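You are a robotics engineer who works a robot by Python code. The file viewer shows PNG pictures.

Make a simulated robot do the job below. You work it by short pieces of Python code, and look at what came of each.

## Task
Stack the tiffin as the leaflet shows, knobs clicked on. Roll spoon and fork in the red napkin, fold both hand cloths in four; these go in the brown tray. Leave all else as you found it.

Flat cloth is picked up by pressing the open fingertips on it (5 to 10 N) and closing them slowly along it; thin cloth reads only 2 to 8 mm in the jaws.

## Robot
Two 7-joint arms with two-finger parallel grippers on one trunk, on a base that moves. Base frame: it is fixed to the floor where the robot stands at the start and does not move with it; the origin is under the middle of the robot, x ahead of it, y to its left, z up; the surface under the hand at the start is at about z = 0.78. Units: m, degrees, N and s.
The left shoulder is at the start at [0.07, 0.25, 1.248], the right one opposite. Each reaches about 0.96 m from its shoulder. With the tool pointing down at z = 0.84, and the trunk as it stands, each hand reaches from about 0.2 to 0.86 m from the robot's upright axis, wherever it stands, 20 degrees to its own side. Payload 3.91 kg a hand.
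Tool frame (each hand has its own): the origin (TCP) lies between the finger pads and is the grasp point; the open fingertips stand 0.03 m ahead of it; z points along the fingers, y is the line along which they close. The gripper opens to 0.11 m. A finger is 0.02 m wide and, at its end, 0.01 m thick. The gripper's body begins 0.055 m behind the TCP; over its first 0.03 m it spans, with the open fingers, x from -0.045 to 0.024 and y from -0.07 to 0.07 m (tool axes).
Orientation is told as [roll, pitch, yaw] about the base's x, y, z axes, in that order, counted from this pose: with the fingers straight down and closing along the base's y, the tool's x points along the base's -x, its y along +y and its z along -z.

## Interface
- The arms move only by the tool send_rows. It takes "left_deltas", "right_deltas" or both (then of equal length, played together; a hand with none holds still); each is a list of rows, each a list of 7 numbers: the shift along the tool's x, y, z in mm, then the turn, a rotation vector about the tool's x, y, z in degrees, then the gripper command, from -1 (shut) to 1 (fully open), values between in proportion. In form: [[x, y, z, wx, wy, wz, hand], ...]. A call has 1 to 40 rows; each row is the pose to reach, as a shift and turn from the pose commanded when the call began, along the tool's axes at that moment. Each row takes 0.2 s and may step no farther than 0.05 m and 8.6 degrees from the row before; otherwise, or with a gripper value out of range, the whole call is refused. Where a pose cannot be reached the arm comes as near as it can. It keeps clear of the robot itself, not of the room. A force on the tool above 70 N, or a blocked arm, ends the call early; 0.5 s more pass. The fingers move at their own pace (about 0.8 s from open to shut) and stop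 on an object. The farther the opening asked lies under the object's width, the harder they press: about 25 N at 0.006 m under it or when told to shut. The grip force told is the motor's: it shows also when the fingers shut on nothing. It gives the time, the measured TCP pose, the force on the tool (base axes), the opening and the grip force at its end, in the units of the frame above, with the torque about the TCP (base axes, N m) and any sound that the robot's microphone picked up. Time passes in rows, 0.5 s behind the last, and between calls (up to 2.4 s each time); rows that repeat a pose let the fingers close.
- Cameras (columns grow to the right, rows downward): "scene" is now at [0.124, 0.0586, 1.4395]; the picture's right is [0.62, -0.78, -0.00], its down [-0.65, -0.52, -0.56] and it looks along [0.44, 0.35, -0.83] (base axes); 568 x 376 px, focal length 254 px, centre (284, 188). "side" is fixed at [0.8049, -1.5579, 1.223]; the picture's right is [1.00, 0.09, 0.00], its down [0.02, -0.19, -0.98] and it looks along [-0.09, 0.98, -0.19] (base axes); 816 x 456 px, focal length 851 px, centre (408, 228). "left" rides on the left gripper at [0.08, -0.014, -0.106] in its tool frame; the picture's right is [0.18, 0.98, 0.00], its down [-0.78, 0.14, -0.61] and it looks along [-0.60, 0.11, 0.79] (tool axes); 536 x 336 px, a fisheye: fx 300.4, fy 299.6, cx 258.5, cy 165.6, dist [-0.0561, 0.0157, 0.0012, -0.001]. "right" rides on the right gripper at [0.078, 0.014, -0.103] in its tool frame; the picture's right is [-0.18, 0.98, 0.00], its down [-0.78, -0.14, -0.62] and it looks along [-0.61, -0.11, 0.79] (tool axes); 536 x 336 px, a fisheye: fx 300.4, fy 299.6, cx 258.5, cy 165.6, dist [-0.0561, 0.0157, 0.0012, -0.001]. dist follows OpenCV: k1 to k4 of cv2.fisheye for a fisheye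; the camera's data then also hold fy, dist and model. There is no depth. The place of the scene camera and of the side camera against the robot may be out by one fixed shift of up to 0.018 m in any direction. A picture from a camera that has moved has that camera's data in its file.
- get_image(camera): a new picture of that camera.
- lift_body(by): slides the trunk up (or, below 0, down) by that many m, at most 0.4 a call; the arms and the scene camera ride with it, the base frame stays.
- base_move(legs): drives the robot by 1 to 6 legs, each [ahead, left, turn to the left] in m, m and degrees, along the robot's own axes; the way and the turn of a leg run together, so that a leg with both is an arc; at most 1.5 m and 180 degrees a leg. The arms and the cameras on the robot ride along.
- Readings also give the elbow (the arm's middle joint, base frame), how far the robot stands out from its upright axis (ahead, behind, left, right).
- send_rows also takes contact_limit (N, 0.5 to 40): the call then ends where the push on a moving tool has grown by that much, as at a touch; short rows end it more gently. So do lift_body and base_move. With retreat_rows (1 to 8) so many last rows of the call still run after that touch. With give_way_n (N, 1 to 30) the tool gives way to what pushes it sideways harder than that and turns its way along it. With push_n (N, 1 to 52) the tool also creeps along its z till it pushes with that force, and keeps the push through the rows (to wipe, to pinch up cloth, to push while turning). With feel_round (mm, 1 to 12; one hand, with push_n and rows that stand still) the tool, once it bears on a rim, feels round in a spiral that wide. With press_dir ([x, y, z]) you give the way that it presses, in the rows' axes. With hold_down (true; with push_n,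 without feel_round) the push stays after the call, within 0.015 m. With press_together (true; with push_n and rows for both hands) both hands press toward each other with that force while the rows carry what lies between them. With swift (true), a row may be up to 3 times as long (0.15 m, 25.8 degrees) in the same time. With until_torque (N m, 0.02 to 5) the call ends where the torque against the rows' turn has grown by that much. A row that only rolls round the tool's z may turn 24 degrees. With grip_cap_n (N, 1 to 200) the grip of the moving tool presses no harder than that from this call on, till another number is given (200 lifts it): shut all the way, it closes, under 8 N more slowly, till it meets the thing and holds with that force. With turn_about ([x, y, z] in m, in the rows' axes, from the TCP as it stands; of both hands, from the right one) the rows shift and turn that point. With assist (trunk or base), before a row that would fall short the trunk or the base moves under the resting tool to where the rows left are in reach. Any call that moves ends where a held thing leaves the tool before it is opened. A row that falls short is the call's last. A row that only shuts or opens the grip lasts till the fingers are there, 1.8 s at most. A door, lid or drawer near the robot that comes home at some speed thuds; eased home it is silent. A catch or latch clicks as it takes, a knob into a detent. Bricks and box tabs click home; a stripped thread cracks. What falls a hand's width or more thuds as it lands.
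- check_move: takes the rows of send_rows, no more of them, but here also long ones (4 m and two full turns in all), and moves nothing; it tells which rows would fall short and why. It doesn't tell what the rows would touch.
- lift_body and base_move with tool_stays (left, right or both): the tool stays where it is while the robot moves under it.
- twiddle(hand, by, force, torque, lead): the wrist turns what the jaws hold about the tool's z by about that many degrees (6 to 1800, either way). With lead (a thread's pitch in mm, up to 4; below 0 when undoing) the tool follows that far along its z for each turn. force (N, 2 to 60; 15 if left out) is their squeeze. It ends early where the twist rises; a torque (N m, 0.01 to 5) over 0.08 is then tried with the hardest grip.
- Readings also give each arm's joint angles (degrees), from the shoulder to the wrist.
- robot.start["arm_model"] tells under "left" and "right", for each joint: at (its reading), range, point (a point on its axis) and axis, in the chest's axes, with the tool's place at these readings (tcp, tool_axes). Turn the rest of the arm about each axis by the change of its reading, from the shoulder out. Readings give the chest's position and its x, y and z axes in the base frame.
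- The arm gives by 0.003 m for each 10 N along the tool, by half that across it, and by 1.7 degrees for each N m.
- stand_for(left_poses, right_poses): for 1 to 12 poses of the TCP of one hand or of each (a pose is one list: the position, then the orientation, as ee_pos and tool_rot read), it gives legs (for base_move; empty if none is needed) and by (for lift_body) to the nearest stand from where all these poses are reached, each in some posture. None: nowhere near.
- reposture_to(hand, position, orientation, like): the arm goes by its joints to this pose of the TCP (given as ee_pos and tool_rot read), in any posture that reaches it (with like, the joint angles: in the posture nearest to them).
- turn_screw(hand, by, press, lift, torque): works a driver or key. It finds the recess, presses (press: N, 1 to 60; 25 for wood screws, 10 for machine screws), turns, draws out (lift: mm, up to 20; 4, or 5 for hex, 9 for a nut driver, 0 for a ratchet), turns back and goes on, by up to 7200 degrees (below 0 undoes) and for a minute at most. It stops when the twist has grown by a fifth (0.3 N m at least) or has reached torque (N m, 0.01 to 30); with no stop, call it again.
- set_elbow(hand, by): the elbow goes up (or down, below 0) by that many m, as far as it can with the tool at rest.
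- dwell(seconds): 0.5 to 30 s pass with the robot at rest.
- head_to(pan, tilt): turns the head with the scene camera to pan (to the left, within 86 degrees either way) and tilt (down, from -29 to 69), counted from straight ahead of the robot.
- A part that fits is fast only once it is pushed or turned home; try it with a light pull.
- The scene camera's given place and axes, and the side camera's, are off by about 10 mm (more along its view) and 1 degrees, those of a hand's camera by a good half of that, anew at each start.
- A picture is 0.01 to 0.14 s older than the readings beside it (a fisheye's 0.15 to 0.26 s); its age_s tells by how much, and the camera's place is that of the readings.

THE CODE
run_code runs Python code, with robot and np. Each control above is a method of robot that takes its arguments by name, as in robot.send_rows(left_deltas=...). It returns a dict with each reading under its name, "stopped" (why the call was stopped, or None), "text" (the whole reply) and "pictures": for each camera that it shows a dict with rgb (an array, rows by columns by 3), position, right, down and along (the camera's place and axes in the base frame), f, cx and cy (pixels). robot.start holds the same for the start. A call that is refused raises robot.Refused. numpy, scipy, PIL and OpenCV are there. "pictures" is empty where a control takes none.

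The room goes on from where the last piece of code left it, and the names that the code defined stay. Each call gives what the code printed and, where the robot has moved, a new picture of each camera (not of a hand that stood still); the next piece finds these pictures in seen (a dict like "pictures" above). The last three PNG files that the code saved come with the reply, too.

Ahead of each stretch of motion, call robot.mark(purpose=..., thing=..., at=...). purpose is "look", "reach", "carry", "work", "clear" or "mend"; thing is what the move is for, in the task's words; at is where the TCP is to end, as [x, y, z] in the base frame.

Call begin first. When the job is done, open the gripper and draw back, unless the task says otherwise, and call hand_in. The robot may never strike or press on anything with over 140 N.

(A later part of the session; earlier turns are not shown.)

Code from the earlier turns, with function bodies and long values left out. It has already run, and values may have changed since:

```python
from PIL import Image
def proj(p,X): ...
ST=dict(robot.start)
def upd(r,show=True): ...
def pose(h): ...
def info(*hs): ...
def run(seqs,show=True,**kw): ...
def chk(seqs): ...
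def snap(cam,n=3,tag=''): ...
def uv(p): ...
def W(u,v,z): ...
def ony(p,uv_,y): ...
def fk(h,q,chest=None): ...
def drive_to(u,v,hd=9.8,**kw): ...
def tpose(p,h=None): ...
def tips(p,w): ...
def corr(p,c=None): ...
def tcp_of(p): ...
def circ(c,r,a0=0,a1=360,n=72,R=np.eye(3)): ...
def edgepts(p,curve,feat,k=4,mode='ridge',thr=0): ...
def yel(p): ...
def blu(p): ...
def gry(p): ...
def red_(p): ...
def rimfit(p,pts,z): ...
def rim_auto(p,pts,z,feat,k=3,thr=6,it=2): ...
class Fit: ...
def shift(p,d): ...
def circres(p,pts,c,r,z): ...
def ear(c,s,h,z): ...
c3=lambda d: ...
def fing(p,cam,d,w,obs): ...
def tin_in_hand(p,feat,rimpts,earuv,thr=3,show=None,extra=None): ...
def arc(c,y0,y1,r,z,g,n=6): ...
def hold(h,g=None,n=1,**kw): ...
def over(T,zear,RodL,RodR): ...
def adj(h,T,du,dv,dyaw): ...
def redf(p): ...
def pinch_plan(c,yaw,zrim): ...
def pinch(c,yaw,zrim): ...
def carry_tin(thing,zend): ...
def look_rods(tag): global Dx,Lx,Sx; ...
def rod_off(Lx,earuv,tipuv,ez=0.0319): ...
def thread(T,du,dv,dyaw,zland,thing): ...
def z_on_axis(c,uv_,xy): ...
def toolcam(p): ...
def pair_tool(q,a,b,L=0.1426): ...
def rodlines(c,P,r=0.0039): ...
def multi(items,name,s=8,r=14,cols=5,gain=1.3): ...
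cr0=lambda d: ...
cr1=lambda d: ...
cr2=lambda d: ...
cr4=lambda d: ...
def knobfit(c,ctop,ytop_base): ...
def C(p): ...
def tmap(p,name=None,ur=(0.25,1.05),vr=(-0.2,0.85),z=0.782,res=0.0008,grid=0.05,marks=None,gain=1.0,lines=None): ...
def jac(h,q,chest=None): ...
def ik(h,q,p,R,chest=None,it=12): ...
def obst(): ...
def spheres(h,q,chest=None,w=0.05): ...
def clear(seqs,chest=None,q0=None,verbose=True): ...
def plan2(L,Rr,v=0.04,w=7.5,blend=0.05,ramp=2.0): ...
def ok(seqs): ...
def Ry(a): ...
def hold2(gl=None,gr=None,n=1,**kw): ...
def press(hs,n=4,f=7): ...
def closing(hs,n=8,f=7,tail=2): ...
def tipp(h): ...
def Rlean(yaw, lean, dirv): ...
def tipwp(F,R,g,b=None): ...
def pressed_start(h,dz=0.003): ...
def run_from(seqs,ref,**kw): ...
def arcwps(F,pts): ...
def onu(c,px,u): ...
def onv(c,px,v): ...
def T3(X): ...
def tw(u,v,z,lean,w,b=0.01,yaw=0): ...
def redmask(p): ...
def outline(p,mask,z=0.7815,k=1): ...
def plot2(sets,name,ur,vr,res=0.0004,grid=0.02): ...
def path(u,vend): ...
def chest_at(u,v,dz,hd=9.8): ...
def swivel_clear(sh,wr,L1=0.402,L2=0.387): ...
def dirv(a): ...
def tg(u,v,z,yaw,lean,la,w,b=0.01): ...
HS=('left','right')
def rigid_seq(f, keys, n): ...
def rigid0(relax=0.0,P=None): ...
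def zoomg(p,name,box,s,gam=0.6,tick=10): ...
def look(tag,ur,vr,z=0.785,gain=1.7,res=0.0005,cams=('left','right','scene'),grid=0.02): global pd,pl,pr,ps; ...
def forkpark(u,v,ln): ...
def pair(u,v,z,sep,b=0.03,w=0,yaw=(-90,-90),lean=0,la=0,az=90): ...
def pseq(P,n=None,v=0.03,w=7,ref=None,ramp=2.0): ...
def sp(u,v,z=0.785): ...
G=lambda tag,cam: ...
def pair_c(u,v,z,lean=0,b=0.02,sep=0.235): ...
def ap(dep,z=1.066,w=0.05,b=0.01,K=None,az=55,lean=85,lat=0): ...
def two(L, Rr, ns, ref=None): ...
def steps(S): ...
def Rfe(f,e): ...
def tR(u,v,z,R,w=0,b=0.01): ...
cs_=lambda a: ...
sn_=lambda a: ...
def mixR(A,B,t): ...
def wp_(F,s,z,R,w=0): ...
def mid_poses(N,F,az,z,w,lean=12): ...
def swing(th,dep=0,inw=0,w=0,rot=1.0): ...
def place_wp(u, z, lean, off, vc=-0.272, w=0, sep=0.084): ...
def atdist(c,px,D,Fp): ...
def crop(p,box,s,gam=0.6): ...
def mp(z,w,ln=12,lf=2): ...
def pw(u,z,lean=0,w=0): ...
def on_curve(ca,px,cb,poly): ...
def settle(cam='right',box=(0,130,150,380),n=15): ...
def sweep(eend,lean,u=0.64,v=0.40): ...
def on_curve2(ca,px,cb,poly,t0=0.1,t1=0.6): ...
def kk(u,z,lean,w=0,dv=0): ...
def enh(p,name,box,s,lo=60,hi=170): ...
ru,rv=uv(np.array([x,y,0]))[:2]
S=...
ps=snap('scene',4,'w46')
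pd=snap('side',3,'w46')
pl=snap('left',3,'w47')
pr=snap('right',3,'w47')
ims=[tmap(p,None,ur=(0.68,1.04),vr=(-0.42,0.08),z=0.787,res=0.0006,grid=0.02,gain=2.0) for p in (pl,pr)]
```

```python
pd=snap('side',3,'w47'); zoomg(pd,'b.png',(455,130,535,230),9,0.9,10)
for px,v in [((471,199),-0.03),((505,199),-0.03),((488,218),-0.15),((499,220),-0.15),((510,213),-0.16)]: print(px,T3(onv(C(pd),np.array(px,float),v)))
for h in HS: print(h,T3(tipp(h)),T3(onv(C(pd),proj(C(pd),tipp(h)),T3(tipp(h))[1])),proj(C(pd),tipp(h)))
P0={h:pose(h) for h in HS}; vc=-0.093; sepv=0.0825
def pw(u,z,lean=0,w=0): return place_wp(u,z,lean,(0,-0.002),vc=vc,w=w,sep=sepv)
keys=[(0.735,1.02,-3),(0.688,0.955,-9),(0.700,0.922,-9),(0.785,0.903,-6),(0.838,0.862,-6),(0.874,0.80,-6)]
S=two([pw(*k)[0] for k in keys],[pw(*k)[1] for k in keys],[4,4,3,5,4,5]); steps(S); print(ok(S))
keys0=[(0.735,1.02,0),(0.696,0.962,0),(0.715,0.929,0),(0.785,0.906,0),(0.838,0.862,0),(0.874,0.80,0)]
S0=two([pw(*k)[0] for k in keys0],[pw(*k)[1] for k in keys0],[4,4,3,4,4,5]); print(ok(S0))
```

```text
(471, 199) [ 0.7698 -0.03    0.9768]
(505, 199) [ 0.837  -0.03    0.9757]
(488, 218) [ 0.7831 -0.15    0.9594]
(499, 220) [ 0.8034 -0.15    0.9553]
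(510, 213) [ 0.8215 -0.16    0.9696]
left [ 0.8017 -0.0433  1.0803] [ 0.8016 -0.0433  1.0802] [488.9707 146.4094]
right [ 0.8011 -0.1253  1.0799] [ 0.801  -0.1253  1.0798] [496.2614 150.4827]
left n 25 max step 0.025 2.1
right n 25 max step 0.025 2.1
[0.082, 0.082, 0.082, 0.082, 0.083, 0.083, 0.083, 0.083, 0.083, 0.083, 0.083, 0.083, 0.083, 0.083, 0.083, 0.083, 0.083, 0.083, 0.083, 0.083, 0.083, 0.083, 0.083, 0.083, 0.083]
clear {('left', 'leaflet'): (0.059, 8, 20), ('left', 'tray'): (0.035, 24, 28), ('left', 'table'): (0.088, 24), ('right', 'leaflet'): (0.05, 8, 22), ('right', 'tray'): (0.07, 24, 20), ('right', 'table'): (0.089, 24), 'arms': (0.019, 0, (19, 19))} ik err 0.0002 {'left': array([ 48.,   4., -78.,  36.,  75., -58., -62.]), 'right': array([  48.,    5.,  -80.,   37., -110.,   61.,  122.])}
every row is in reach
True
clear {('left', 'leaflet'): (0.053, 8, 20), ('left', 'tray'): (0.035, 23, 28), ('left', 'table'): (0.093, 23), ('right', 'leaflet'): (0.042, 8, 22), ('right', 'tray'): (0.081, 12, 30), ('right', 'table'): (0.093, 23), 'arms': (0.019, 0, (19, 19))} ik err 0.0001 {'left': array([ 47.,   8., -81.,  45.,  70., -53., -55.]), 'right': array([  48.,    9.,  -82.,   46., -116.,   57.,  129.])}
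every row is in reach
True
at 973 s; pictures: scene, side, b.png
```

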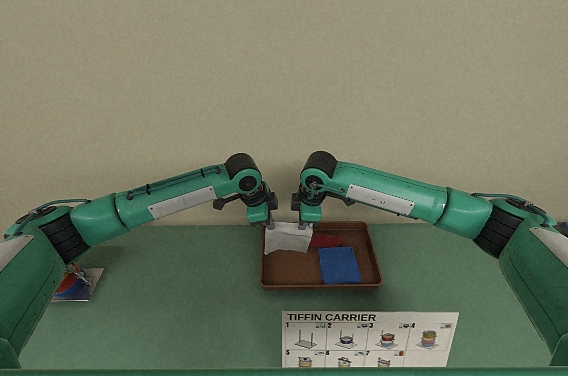

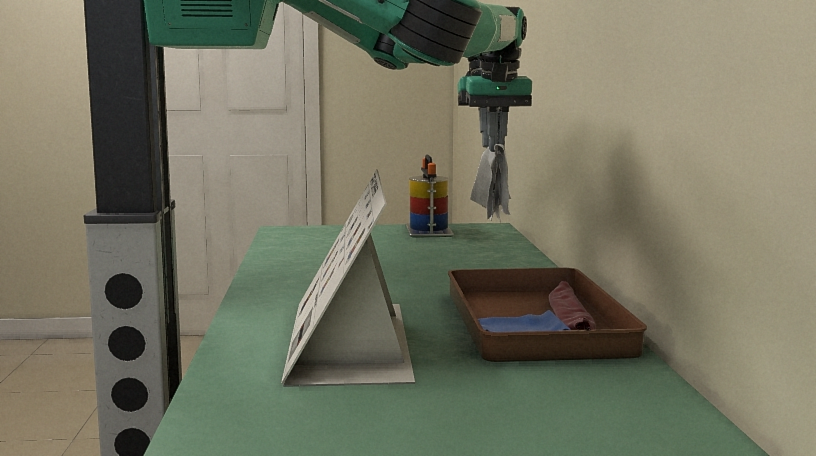

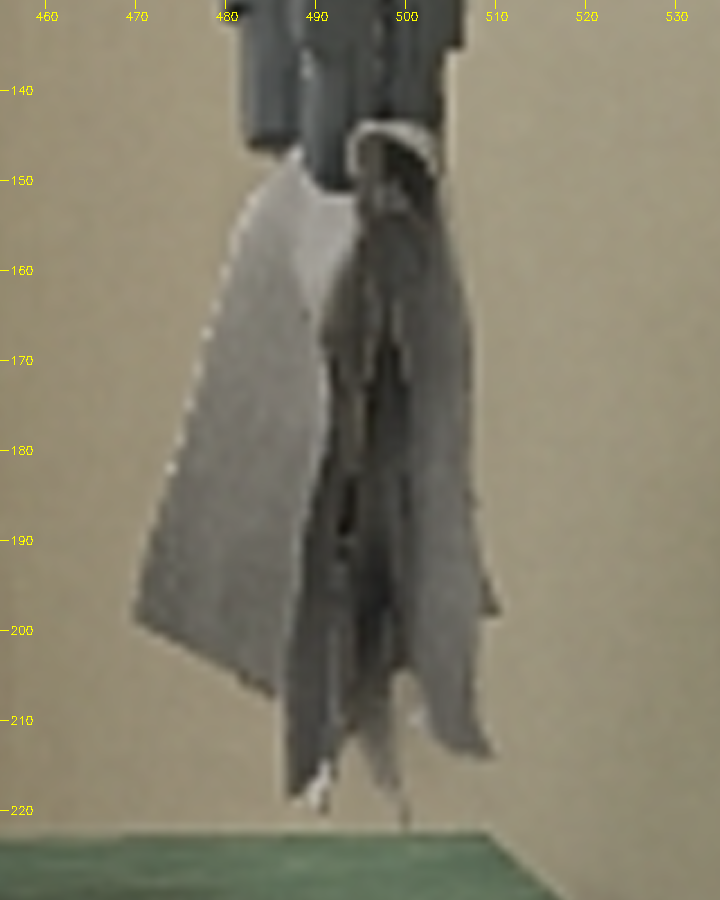

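```python
robot.mark(purpose='carry',thing='white hand cloth',at=[float(x) for x in W(0.69,-0.093,0.948)])
keys=[(0.735,1.02,-4),(0.686,0.962,-10),(0.686,0.918,-10)]
S=two([pw(*k)[0] for k in keys],[pw(*k)[1] for k in keys],[4,4,4]); steps(S); g=ok(S); print(g)
if g:
    run(S)
    pl=snap('left',1,'w48'); pr=snap('right',1,'w48'); pd=snap('side',2,'w48')
    zoomg(pd,'b.png',(385,200,505,320),8,0.8,10)
```

```text
left n 12 max step 0.027 2.4
right n 12 max step 0.027 2.4
[0.082, 0.082, 0.082, 0.083, 0.083, 0.083, 0.083, 0.083, 0.083, 0.083, 0.083, 0.083]
clear {('left', 'leaflet'): (0.057, 10, 20), ('left', 'tray'): (0.086, 11, 30), ('right', 'leaflet'): (0.047, 10, 22), ('right', 'tray'): (0.084, 11, 26), 'arms': (0.019, 0, (19, 19))} ik err 0.0001 {'left': array([ 44.,  28., -84.,  96.,  63., -69., -22.]), 'right': array([  46.,   28.,  -85.,   96., -119.,   75.,  158.])}
every row is in reach
True
t 976.3 stopped: None
   > left joints allow a turn about the tool's z of: [160.0, -240.0]
   > right joints allow a turn about the tool's z of: [50.0, -340.0]
left p [0.6878, 0.0748, 0.9464] rot [-10.1, -14.7, -77.1] F [1.1, -0.5, 0.2] T [-0.06, 0.07, 0.0] w 0.0032 gf 24.9 
    q [43.8, 27.9, -82.9, 96.7, 62.4, -69.4, -22.1] elbow [0.5142, 0.435, 1.2071]
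right p [0.7042, -0.0178, 0.9452] rot [9.9, -8.0, 98.6] F [0.2, 0.9, 0.5] T [0.1, 0.02, -0.01] w 0.0034 gf 11.2 
    q [45.4, 28.2, -84.5, 96.9, -119.0, 75.1, 158.6] elbow [0.663, -0.3931, 1.2139]
at 976 s; pictures: scene, right, left, side, b.png
```

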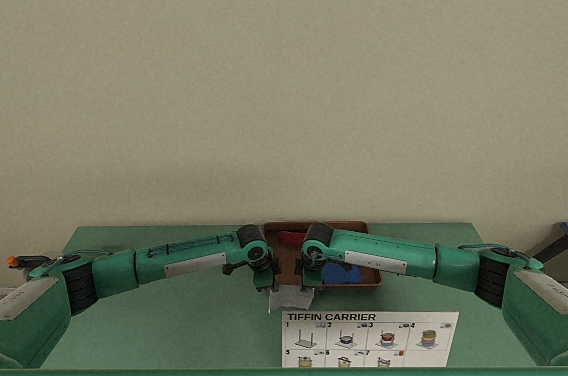

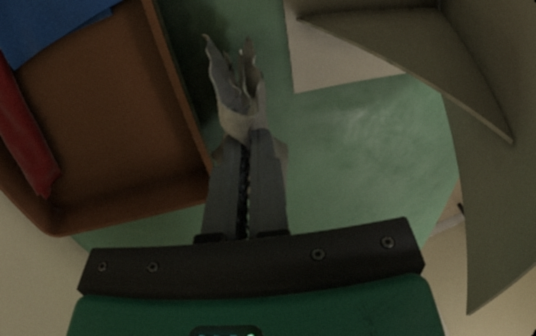

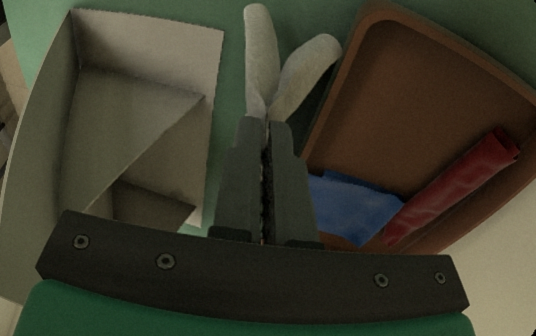

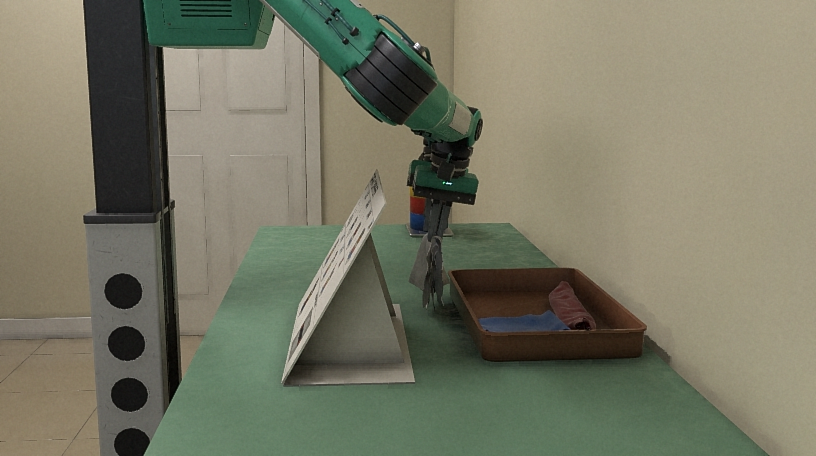

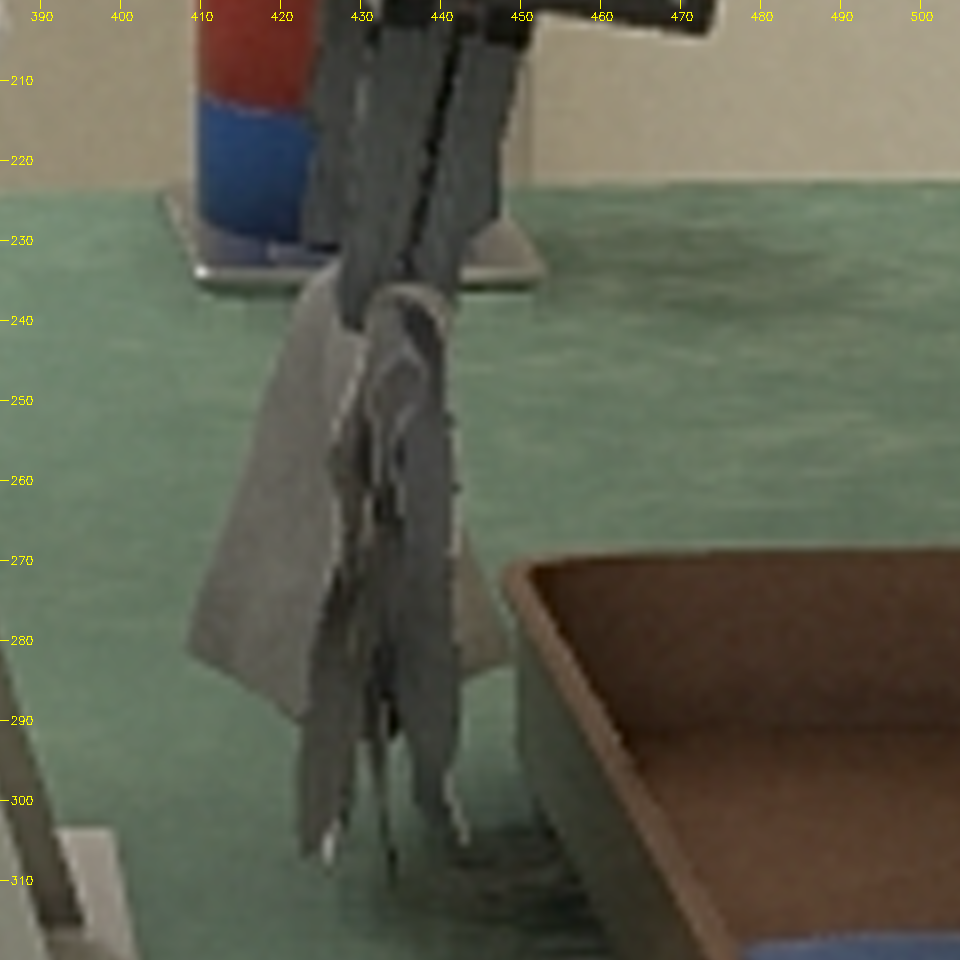

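```python
robot.mark(purpose='carry',thing='white hand cloth',at=[float(x) for x in W(0.876,-0.093,0.83)])
keys=[(0.725,0.907,-10),(0.785,0.897,-9),(0.838,0.860,-8),(0.872,0.80,-8)]
S=two([pw(*k)[0] for k in keys],[pw(*k)[1] for k in keys],[3,4,4,5]); steps(S); g=ok(S); print(g)
if g:
    run(S)
    look('w49',(0.70,0.98),(-0.24,0.04),z=0.79,gain=2.0,res=0.0005)
    zoomg(pd,'b.png',(450,250,600,345),7,0.6,10)
    for h in HS: print(h,T3(tipp(h)))
```

```text
left n 16 max step 0.019 0.4
right n 16 max step 0.019 0.4
[0.082, 0.082, 0.082, 0.083, 0.083, 0.083, 0.083, 0.083, 0.083, 0.083, 0.083, 0.083, 0.083, 0.083, 0.083, 0.083]
clear {('left', 'leaflet'): (0.06, 0, 20), ('left', 'tray'): (0.034, 15, 28), ('left', 'table'): (0.087, 15), ('right', 'leaflet'): (0.05, 0, 22), ('right', 'tray'): (0.068, 15, 20), ('right', 'table'): (0.087, 15), 'arms': (0.019, 0, (19, 19))} ik err 0.0002 {'left': array([ 48.,   3., -77.,  33.,  76., -60., -64.]), 'right': array([  49.,    3.,  -80.,   34., -108.,   63.,  119.])}
every row is in reach
True
t 980.0 stopped: None
   > left joints allow a turn about the tool's z of: [100.0, -240.0]
   > right joints allow a turn about the tool's z of: [50.0, -290.0]
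left p [0.8714, 0.1047, 0.827] rot [-8.5, -14.8, -77.5] F [1.4, -1.6, 0.6] T [-0.11, 0.07, 0.01] w 0.0032 gf 24.9 
    q [47.5, 2.6, -76.1, 33.2, 75.1, -60.3, -63.7] elbow [0.5881, 0.2741, 1.2009]
right p [0.8878, 0.0121, 0.8268] rot [8.1, -8.0, 98.8] F [0.0, 2.5, 0.6] T [0.05, 0.02, -0.01] w 0.0034 gf 11.2 
    q [48.5, 3.9, -79.3, 34.9, -109.0, 63.1, 119.8] elbow [0.678, -0.224, 1.2061]
left [ 0.8724 -0.0529  0.7983]
right [ 0.8728 -0.135   0.7974]
at 980 s; pictures: scene, right, left, side, c.png, b.png
```

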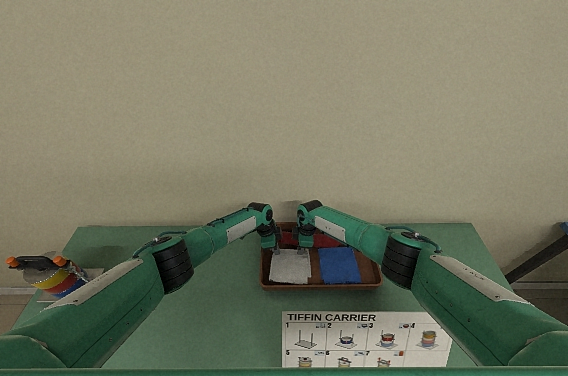

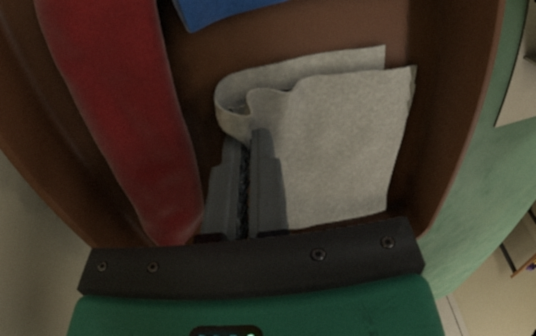

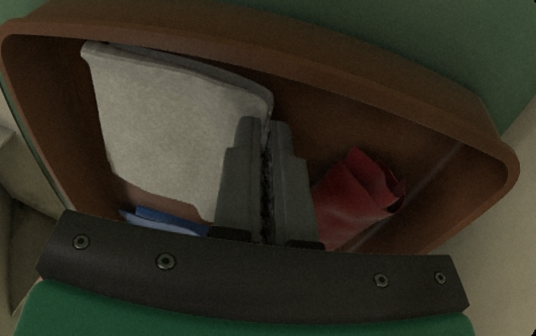

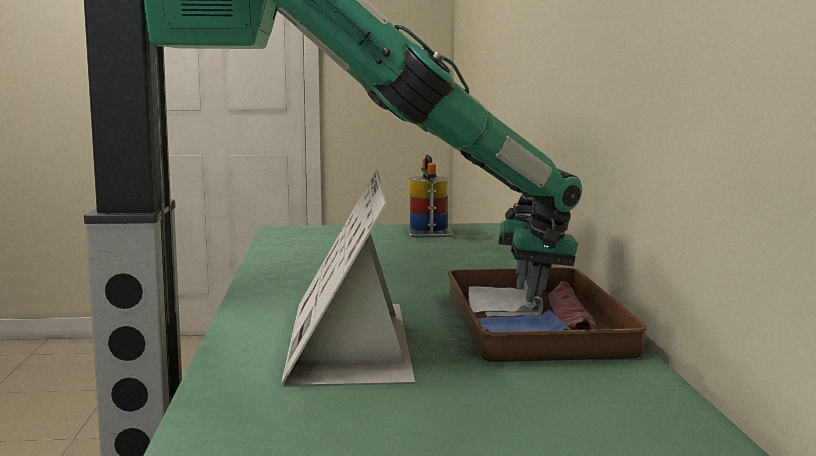

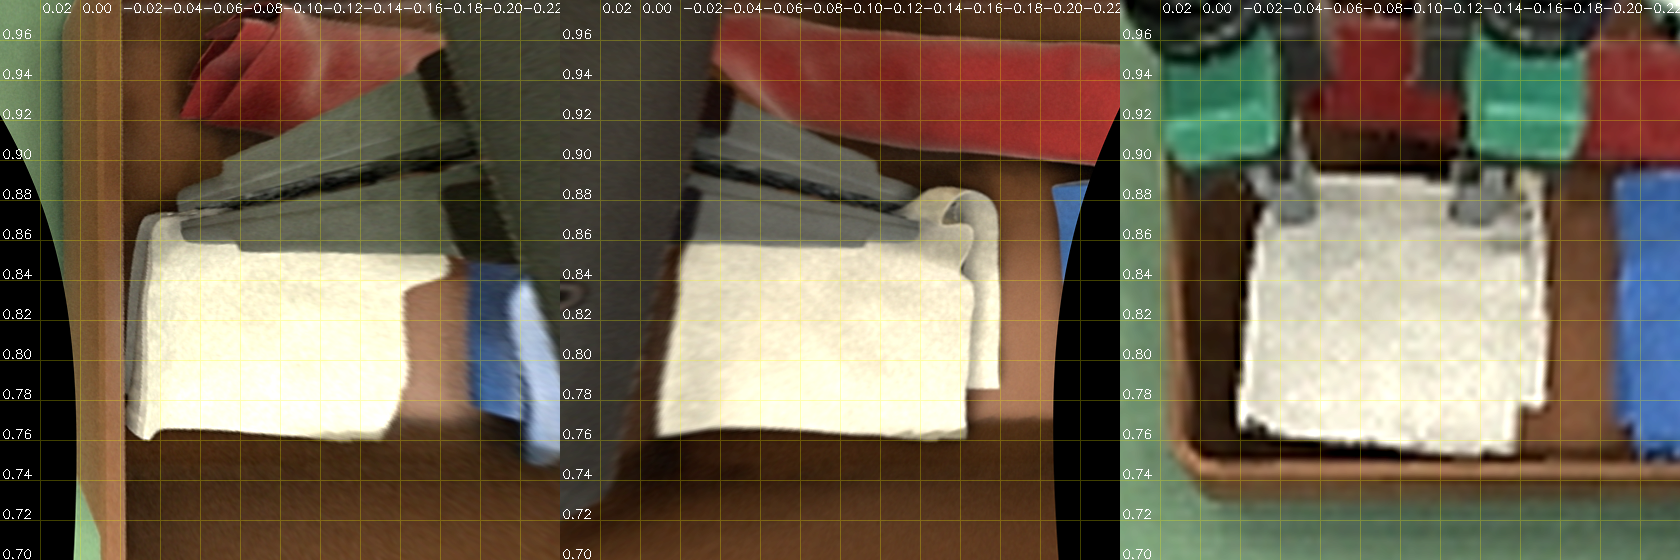

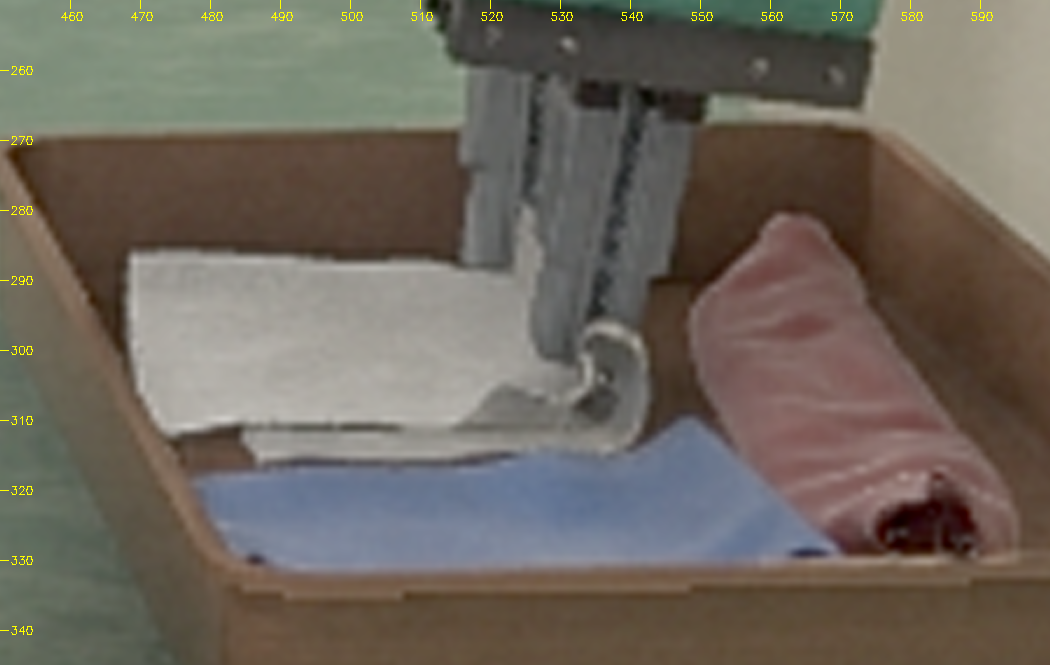

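```python
robot.mark(purpose='clear',thing='white hand cloth',at=[float(x) for x in W(0.885,-0.093,0.885)])
keys=[(0.876,0.800,-11,0.015),(0.879,0.808,-11,0.018),(0.884,0.835,-9,0.022),(0.878,0.865,-5,0.03)]
S=two([pw(*k)[0] for k in keys],[pw(*k)[1] for k in keys],[3,2,2,2]); steps(S); g=ok(S); print(g)
if g:
    run(S)
    look('w50',(0.70,0.98),(-0.24,0.04),z=0.79,gain=1.7,res=0.0005)
    zoomg(pd,'b.png',(450,250,600,345),7,0.6,10)
```

```text
left n 9 max step 0.019 2.1
right n 9 max step 0.019 2.1
[0.082, 0.082, 0.082, 0.083, 0.083, 0.083, 0.083, 0.083, 0.083]
clear {('left', 'tray'): (0.034, 2, 28), ('left', 'table'): (0.083, 1), ('right', 'tray'): (0.059, 2, 20), ('right', 'table'): (0.084, 2), 'arms': (0.019, 0, (19, 19))} ik err 0.0002 {'left': array([ 50.,  11., -78.,  53.,  72., -63., -51.]), 'right': array([  51.,   12.,  -80.,   54., -112.,   67.,  131.])}
every row is in reach
True
t 982.5 stopped: None
   > left joints allow a turn about the tool's z of: [120.0, -230.0]
   > right joints allow a turn about the tool's z of: [40.0, -300.0]
left p [0.875, 0.1065, 0.895] rot [-5.2, -14.5, -78.3] F [0.7, 0.8, 0.6] T [-0.07, 0.07, -0.02] w 0.0282 gf 0.0 
    q [50.7, 11.8, -79.1, 54.2, 72.0, -63.3, -50.2] elbow [0.587, 0.3391, 1.2199]
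right p [0.8903, 0.0131, 0.8925] rot [5.1, -8.2, 99.0] F [0.4, -0.1, 0.2] T [0.04, 0.03, -0.02] w 0.031 gf 0.0 
    q [51.4, 12.6, -80.4, 55.0, -112.2, 67.1, 131.8] elbow [0.696, -0.2822, 1.224]
at 983 s; pictures: scene, right, left, side, c.png, b.png
```

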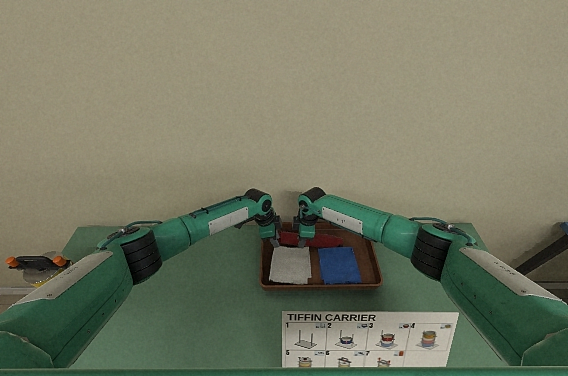

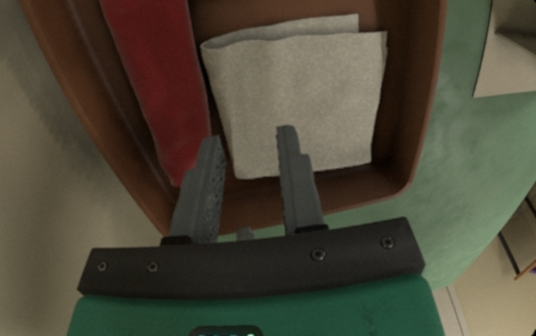

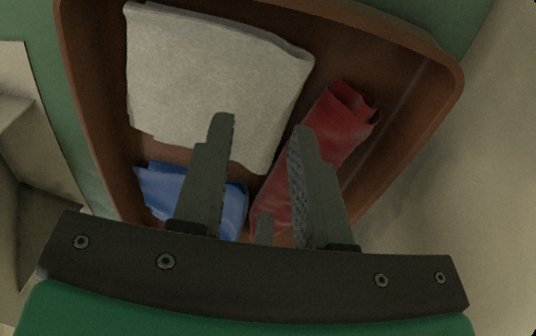

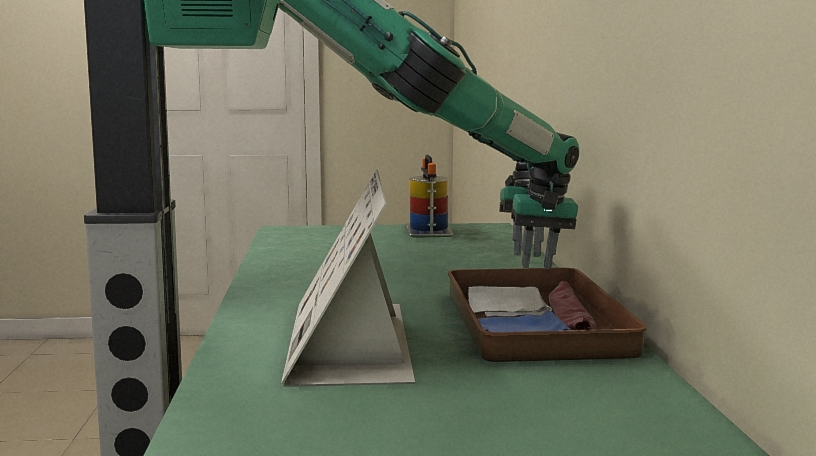

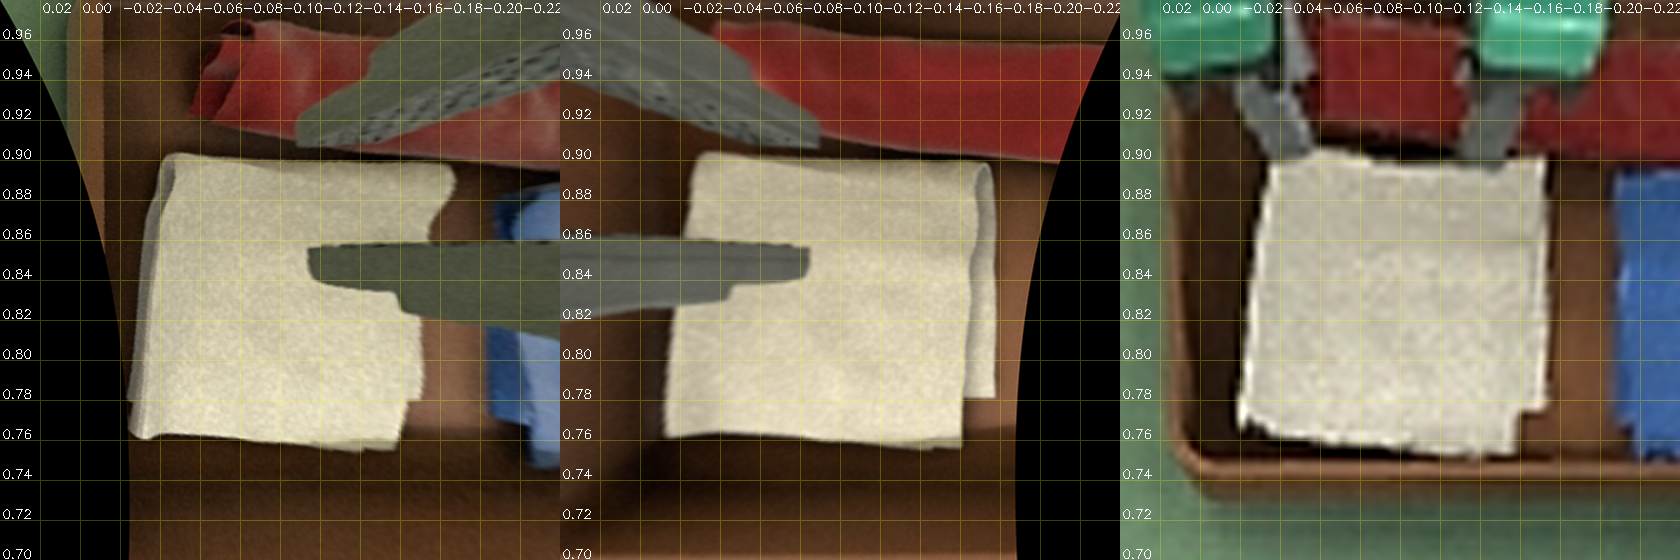

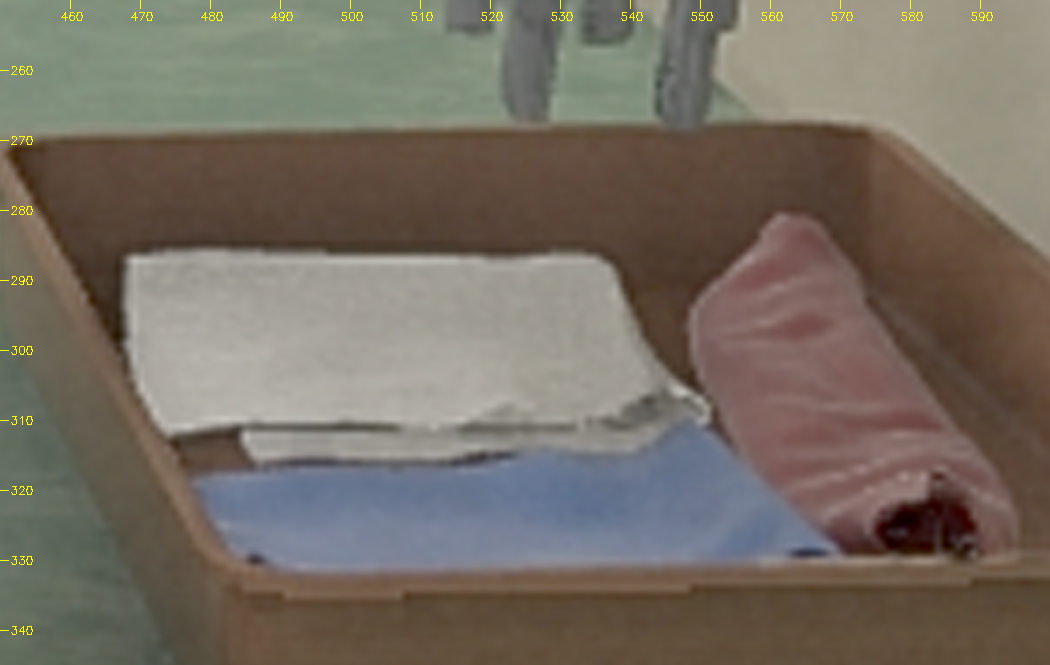

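```python
robot.mark(purpose='clear',thing='white hand cloth',at=[float(x) for x in W(0.78,-0.09,1.11)])
Rl=pose('left')[1]; Rr=pose('right')[1]
L=[tR(0.855,-0.035,0.95,Rl,0.06),tg(0.78,0.05,1.08,-90,8,90,0.11)]
R_=[tR(0.855,-0.155,0.95,Rr,0.06),tg(0.78,-0.25,1.08,-265,6,-90,0.11)]
S=two(L,R_,[4,6]); steps(S); g=ok(S); print(g)
if g:
    run(S)
    look('fin',(0.68,1.04),(-0.44,0.06),z=0.79,gain=1.6,res=0.0006,cams=('scene',))
    zoomg(pd,'b.png',(380,140,660,370),4,0.7,20)
    zoomg(ps,'a.png',(0,215,140,320),7,0.7,20)
```

```text
left n 10 max step 0.039 2.3
right n 10 max step 0.04 2.2
[0.084, 0.089, 0.101, 0.117, 0.137, 0.167, 0.205, 0.249, 0.287, 0.3]
clear {('left', 'tray'): (0.059, 0, 30), ('right', 'tray'): (0.099, 0, 26), 'arms': (0.02, 0, (19, 19))} ik err 0.0001 {'left': array([ 60.,  40., -78., 108.,  69., -82., -25.]), 'right': array([  59.,   44.,  -77.,  108., -111.,   83.,  147.])}
every row is in reach
True
t 985.0 stopped: None
   > left joints allow a turn about the tool's z of: [150.0, -220.0]
   > right joints allow a turn about the tool's z of: [30.0, -320.0]
left p [0.7591, 0.187, 1.1094] rot [0.0, -8.3, -80.3] F [0.8, 0.8, 0.5] T [-0.09, 0.09, -0.02] w 0.11 gf 0.0 
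    q [59.4, 39.7, -77.3, 107.9, 69.0, -82.3, -24.7] elbow [0.526, 0.5089, 1.308]
right p [0.8116, -0.1167, 1.1097] rot [-0.8, -5.8, 104.8] F [0.5, -0.3, 0.2] T [0.06, 0.04, -0.01] w 0.1076 gf 0.1 
    q [59.3, 44.1, -77.0, 109.1, -111.1, 83.2, 147.6] elbow [0.6799, -0.4838, 1.3179]
at 985 s; pictures: scene, right, left, side, c.png, b.png, a.png
```

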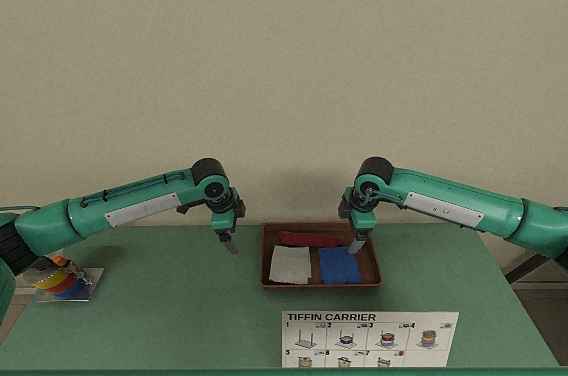

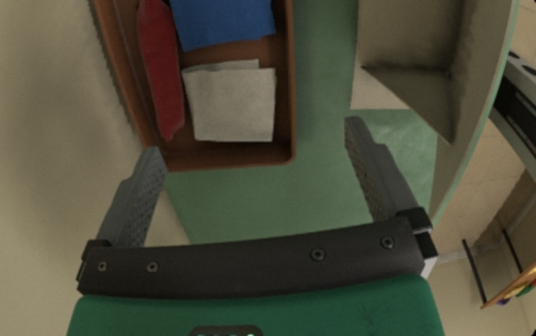

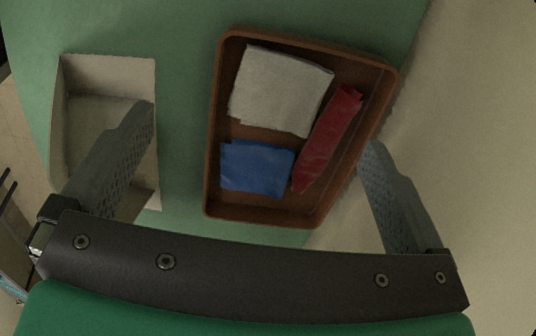

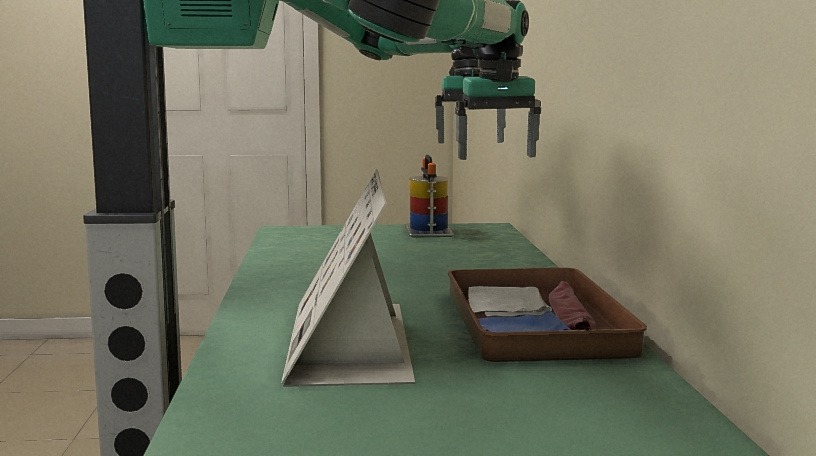

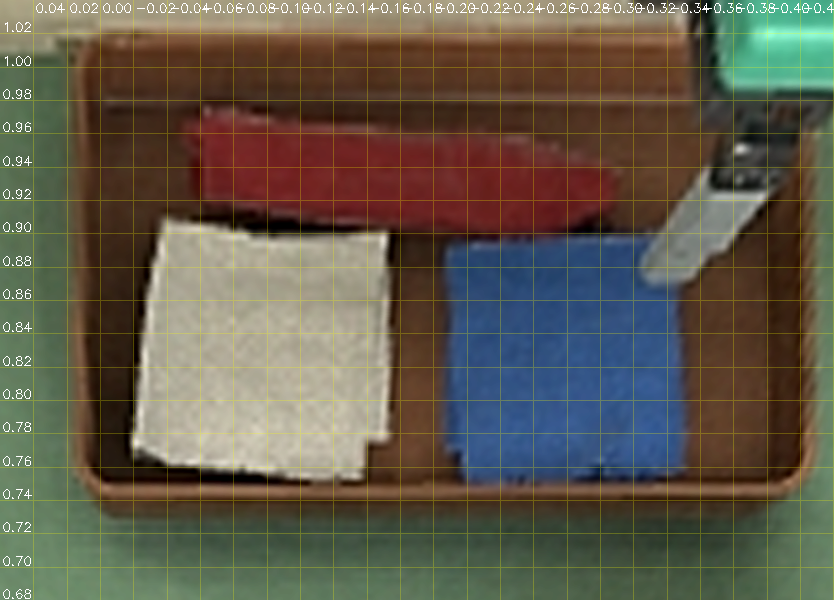

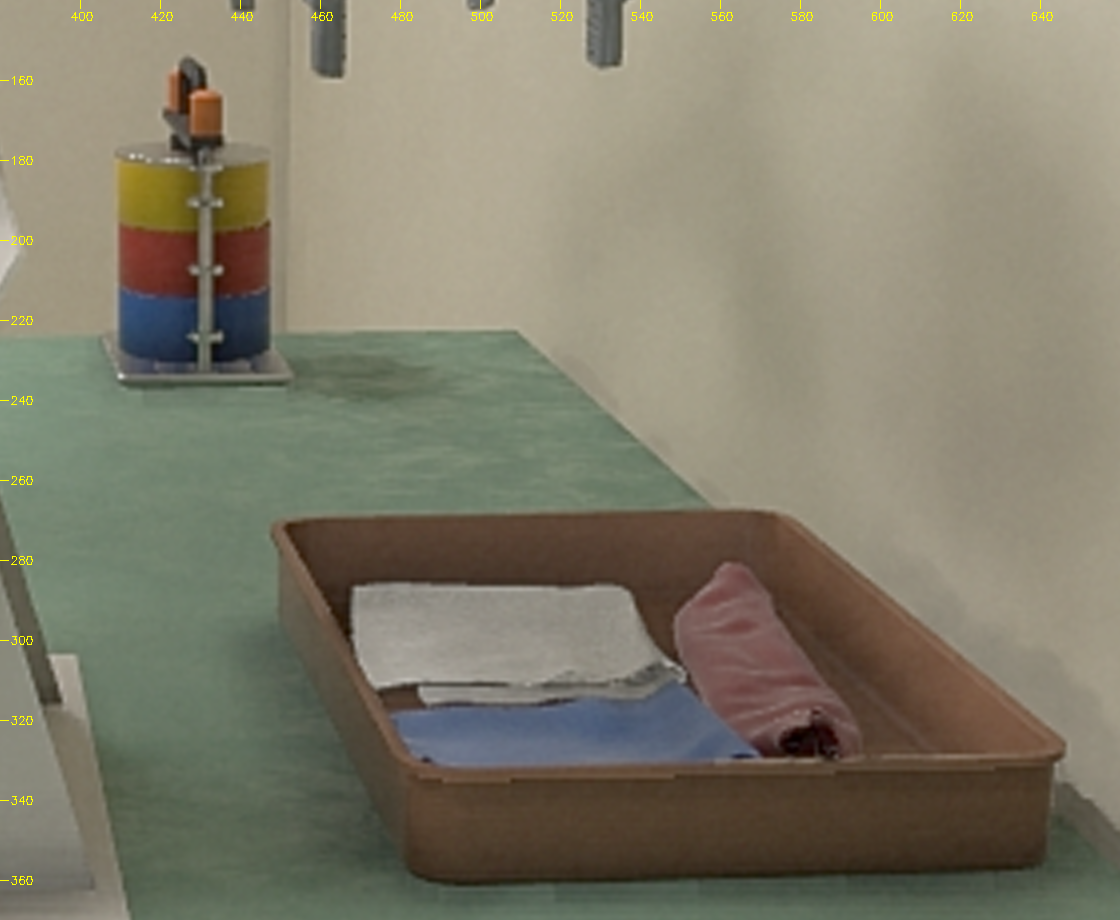

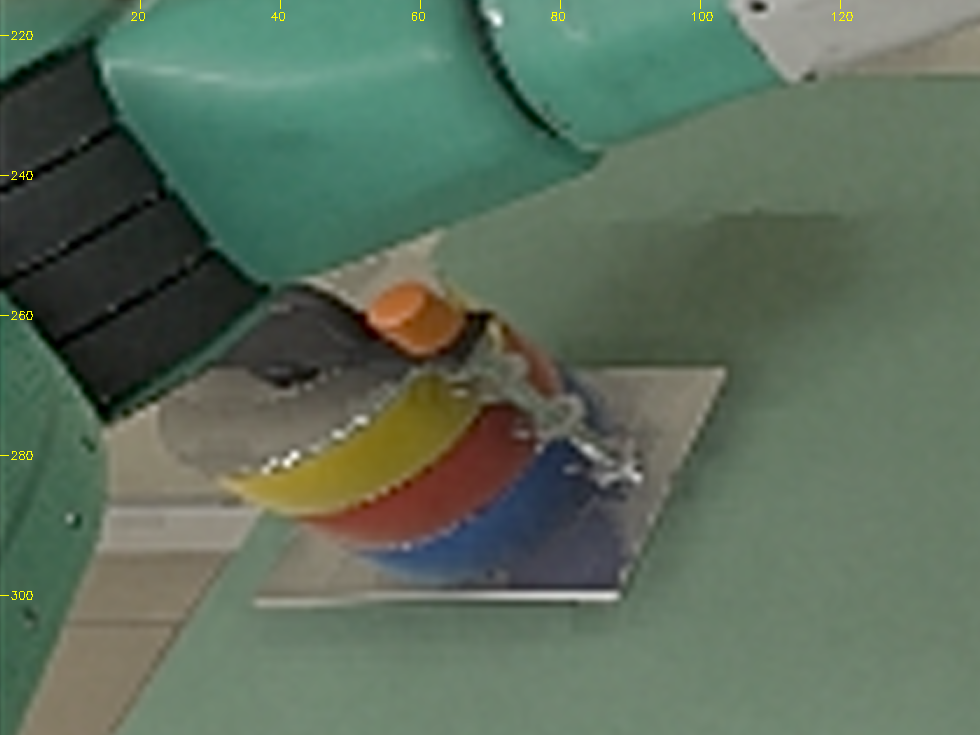

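```python
s0=robot.start['pictures']['side']['rgb']; s1=snap('side',3,'fin2')['rgb']
Image.fromarray(np.vstack([s0[120:420,200:720],s1[120:420,200:720]]).astype(np.uint8)).resize((1040,1200),Image.LANCZOS).save('a.png')
ps=snap('scene',6,'fin2'); zoomg(ps,'b.png',(275,305,465,376),7,0.9,50)
pl=snap('left',4,'fin2'); zoomg(pl,'c.png',(195,20,410,235),5,0.6,50)
```

```text
at 985 s; pictures: a.png, b.png, c.png
```

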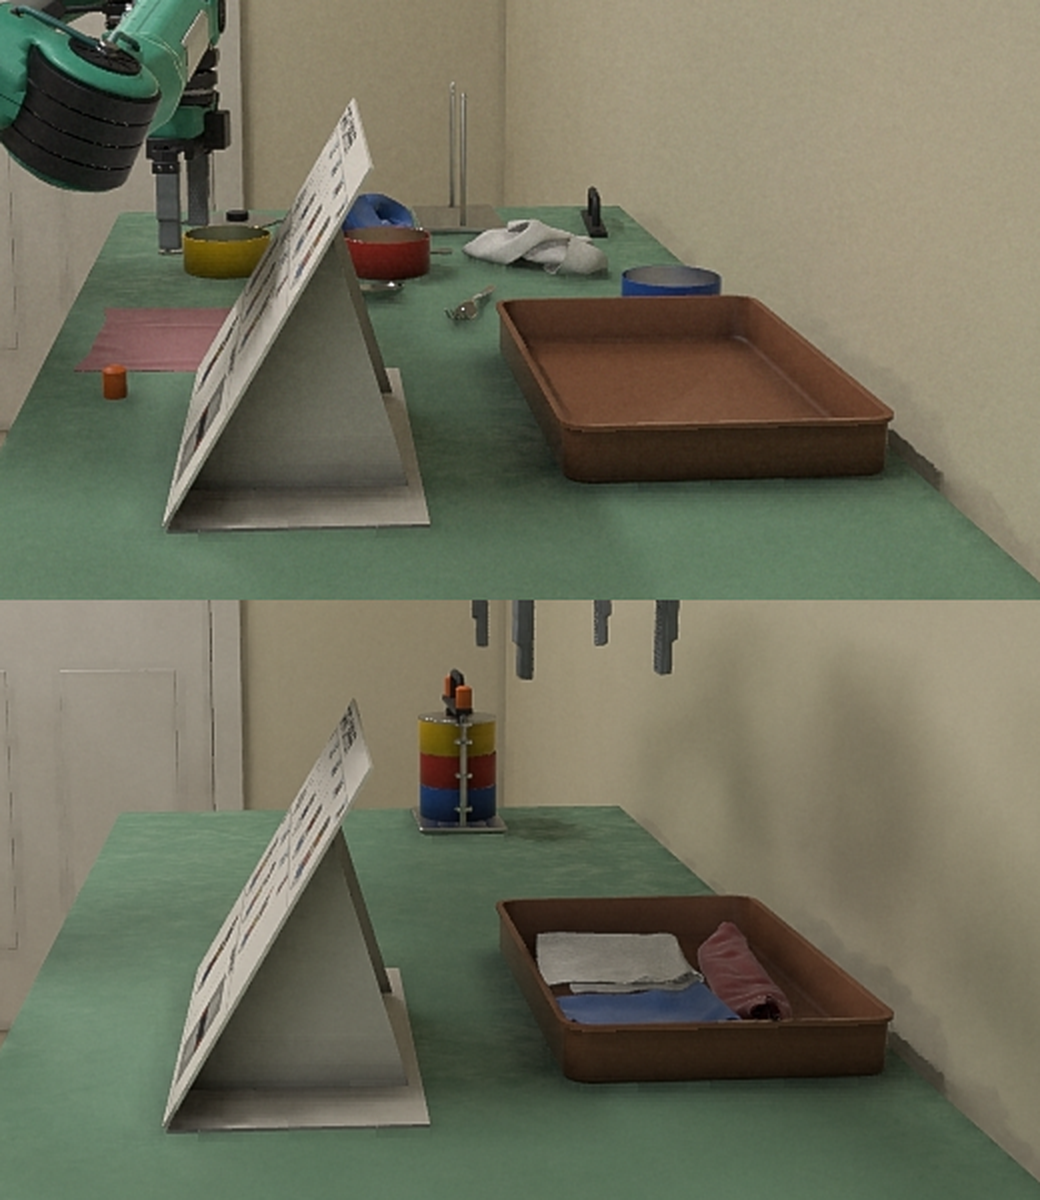

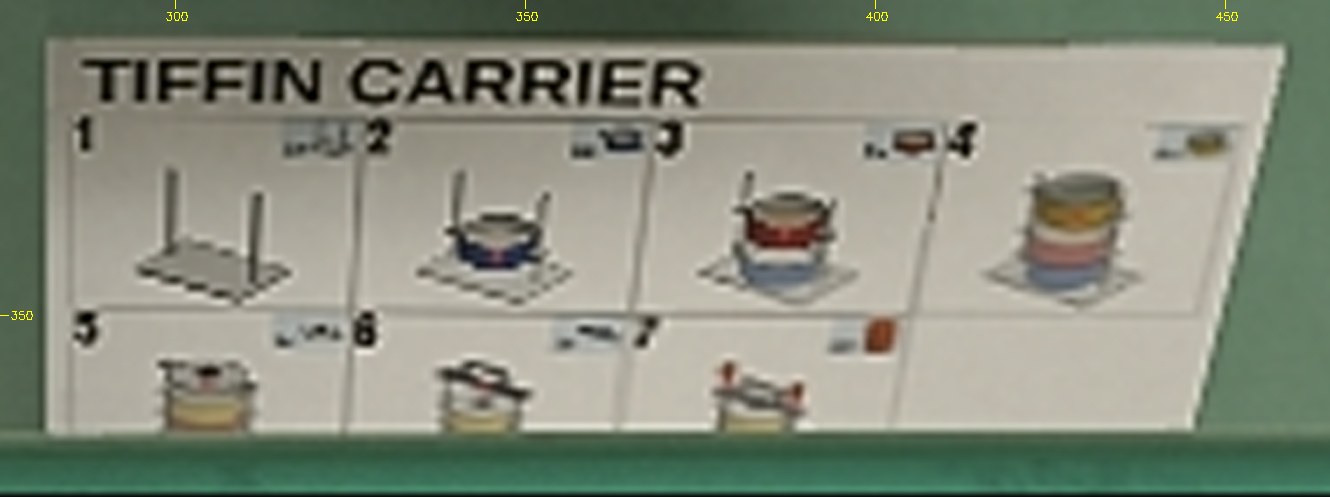

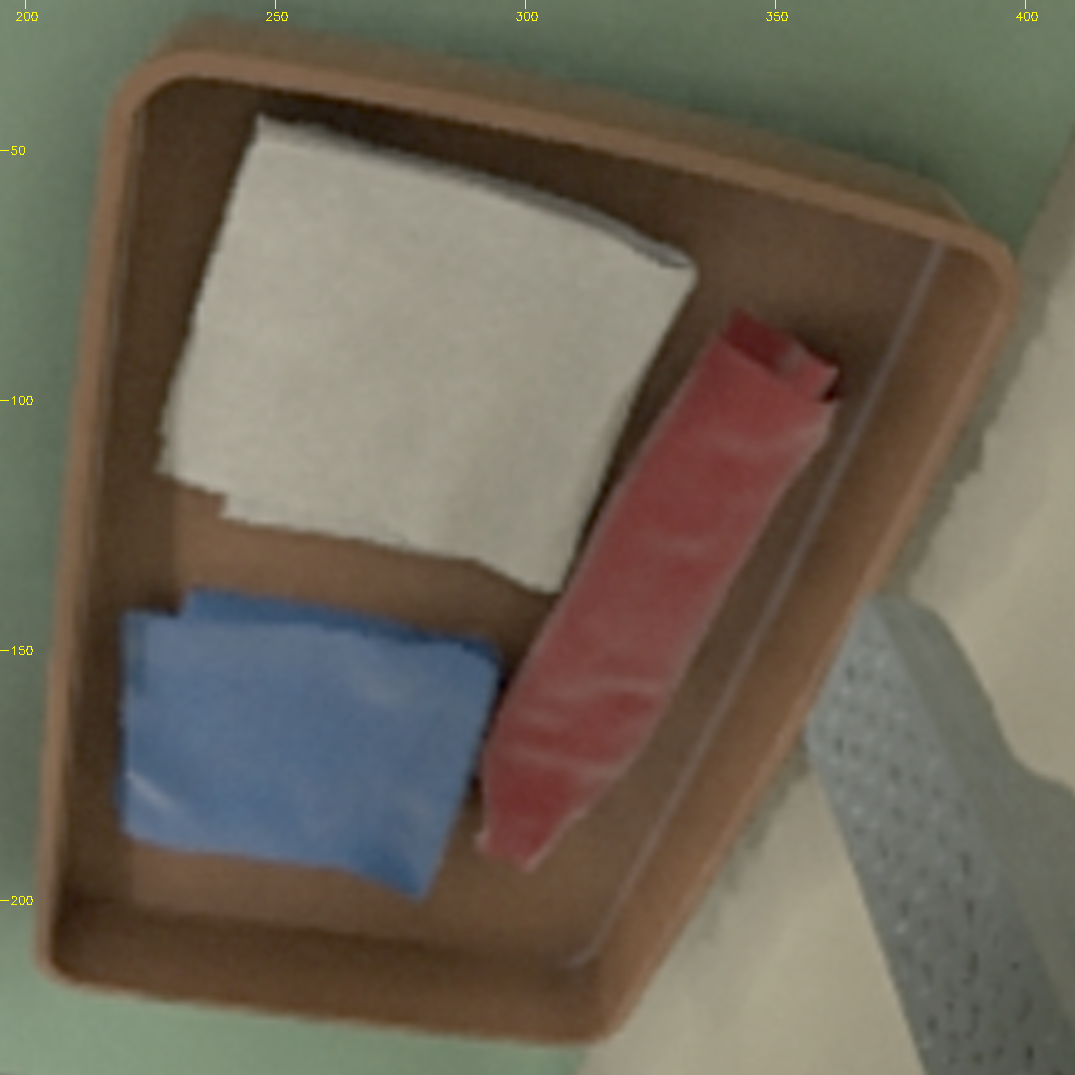

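Request:
hand_in()

```text
Handed in.
```

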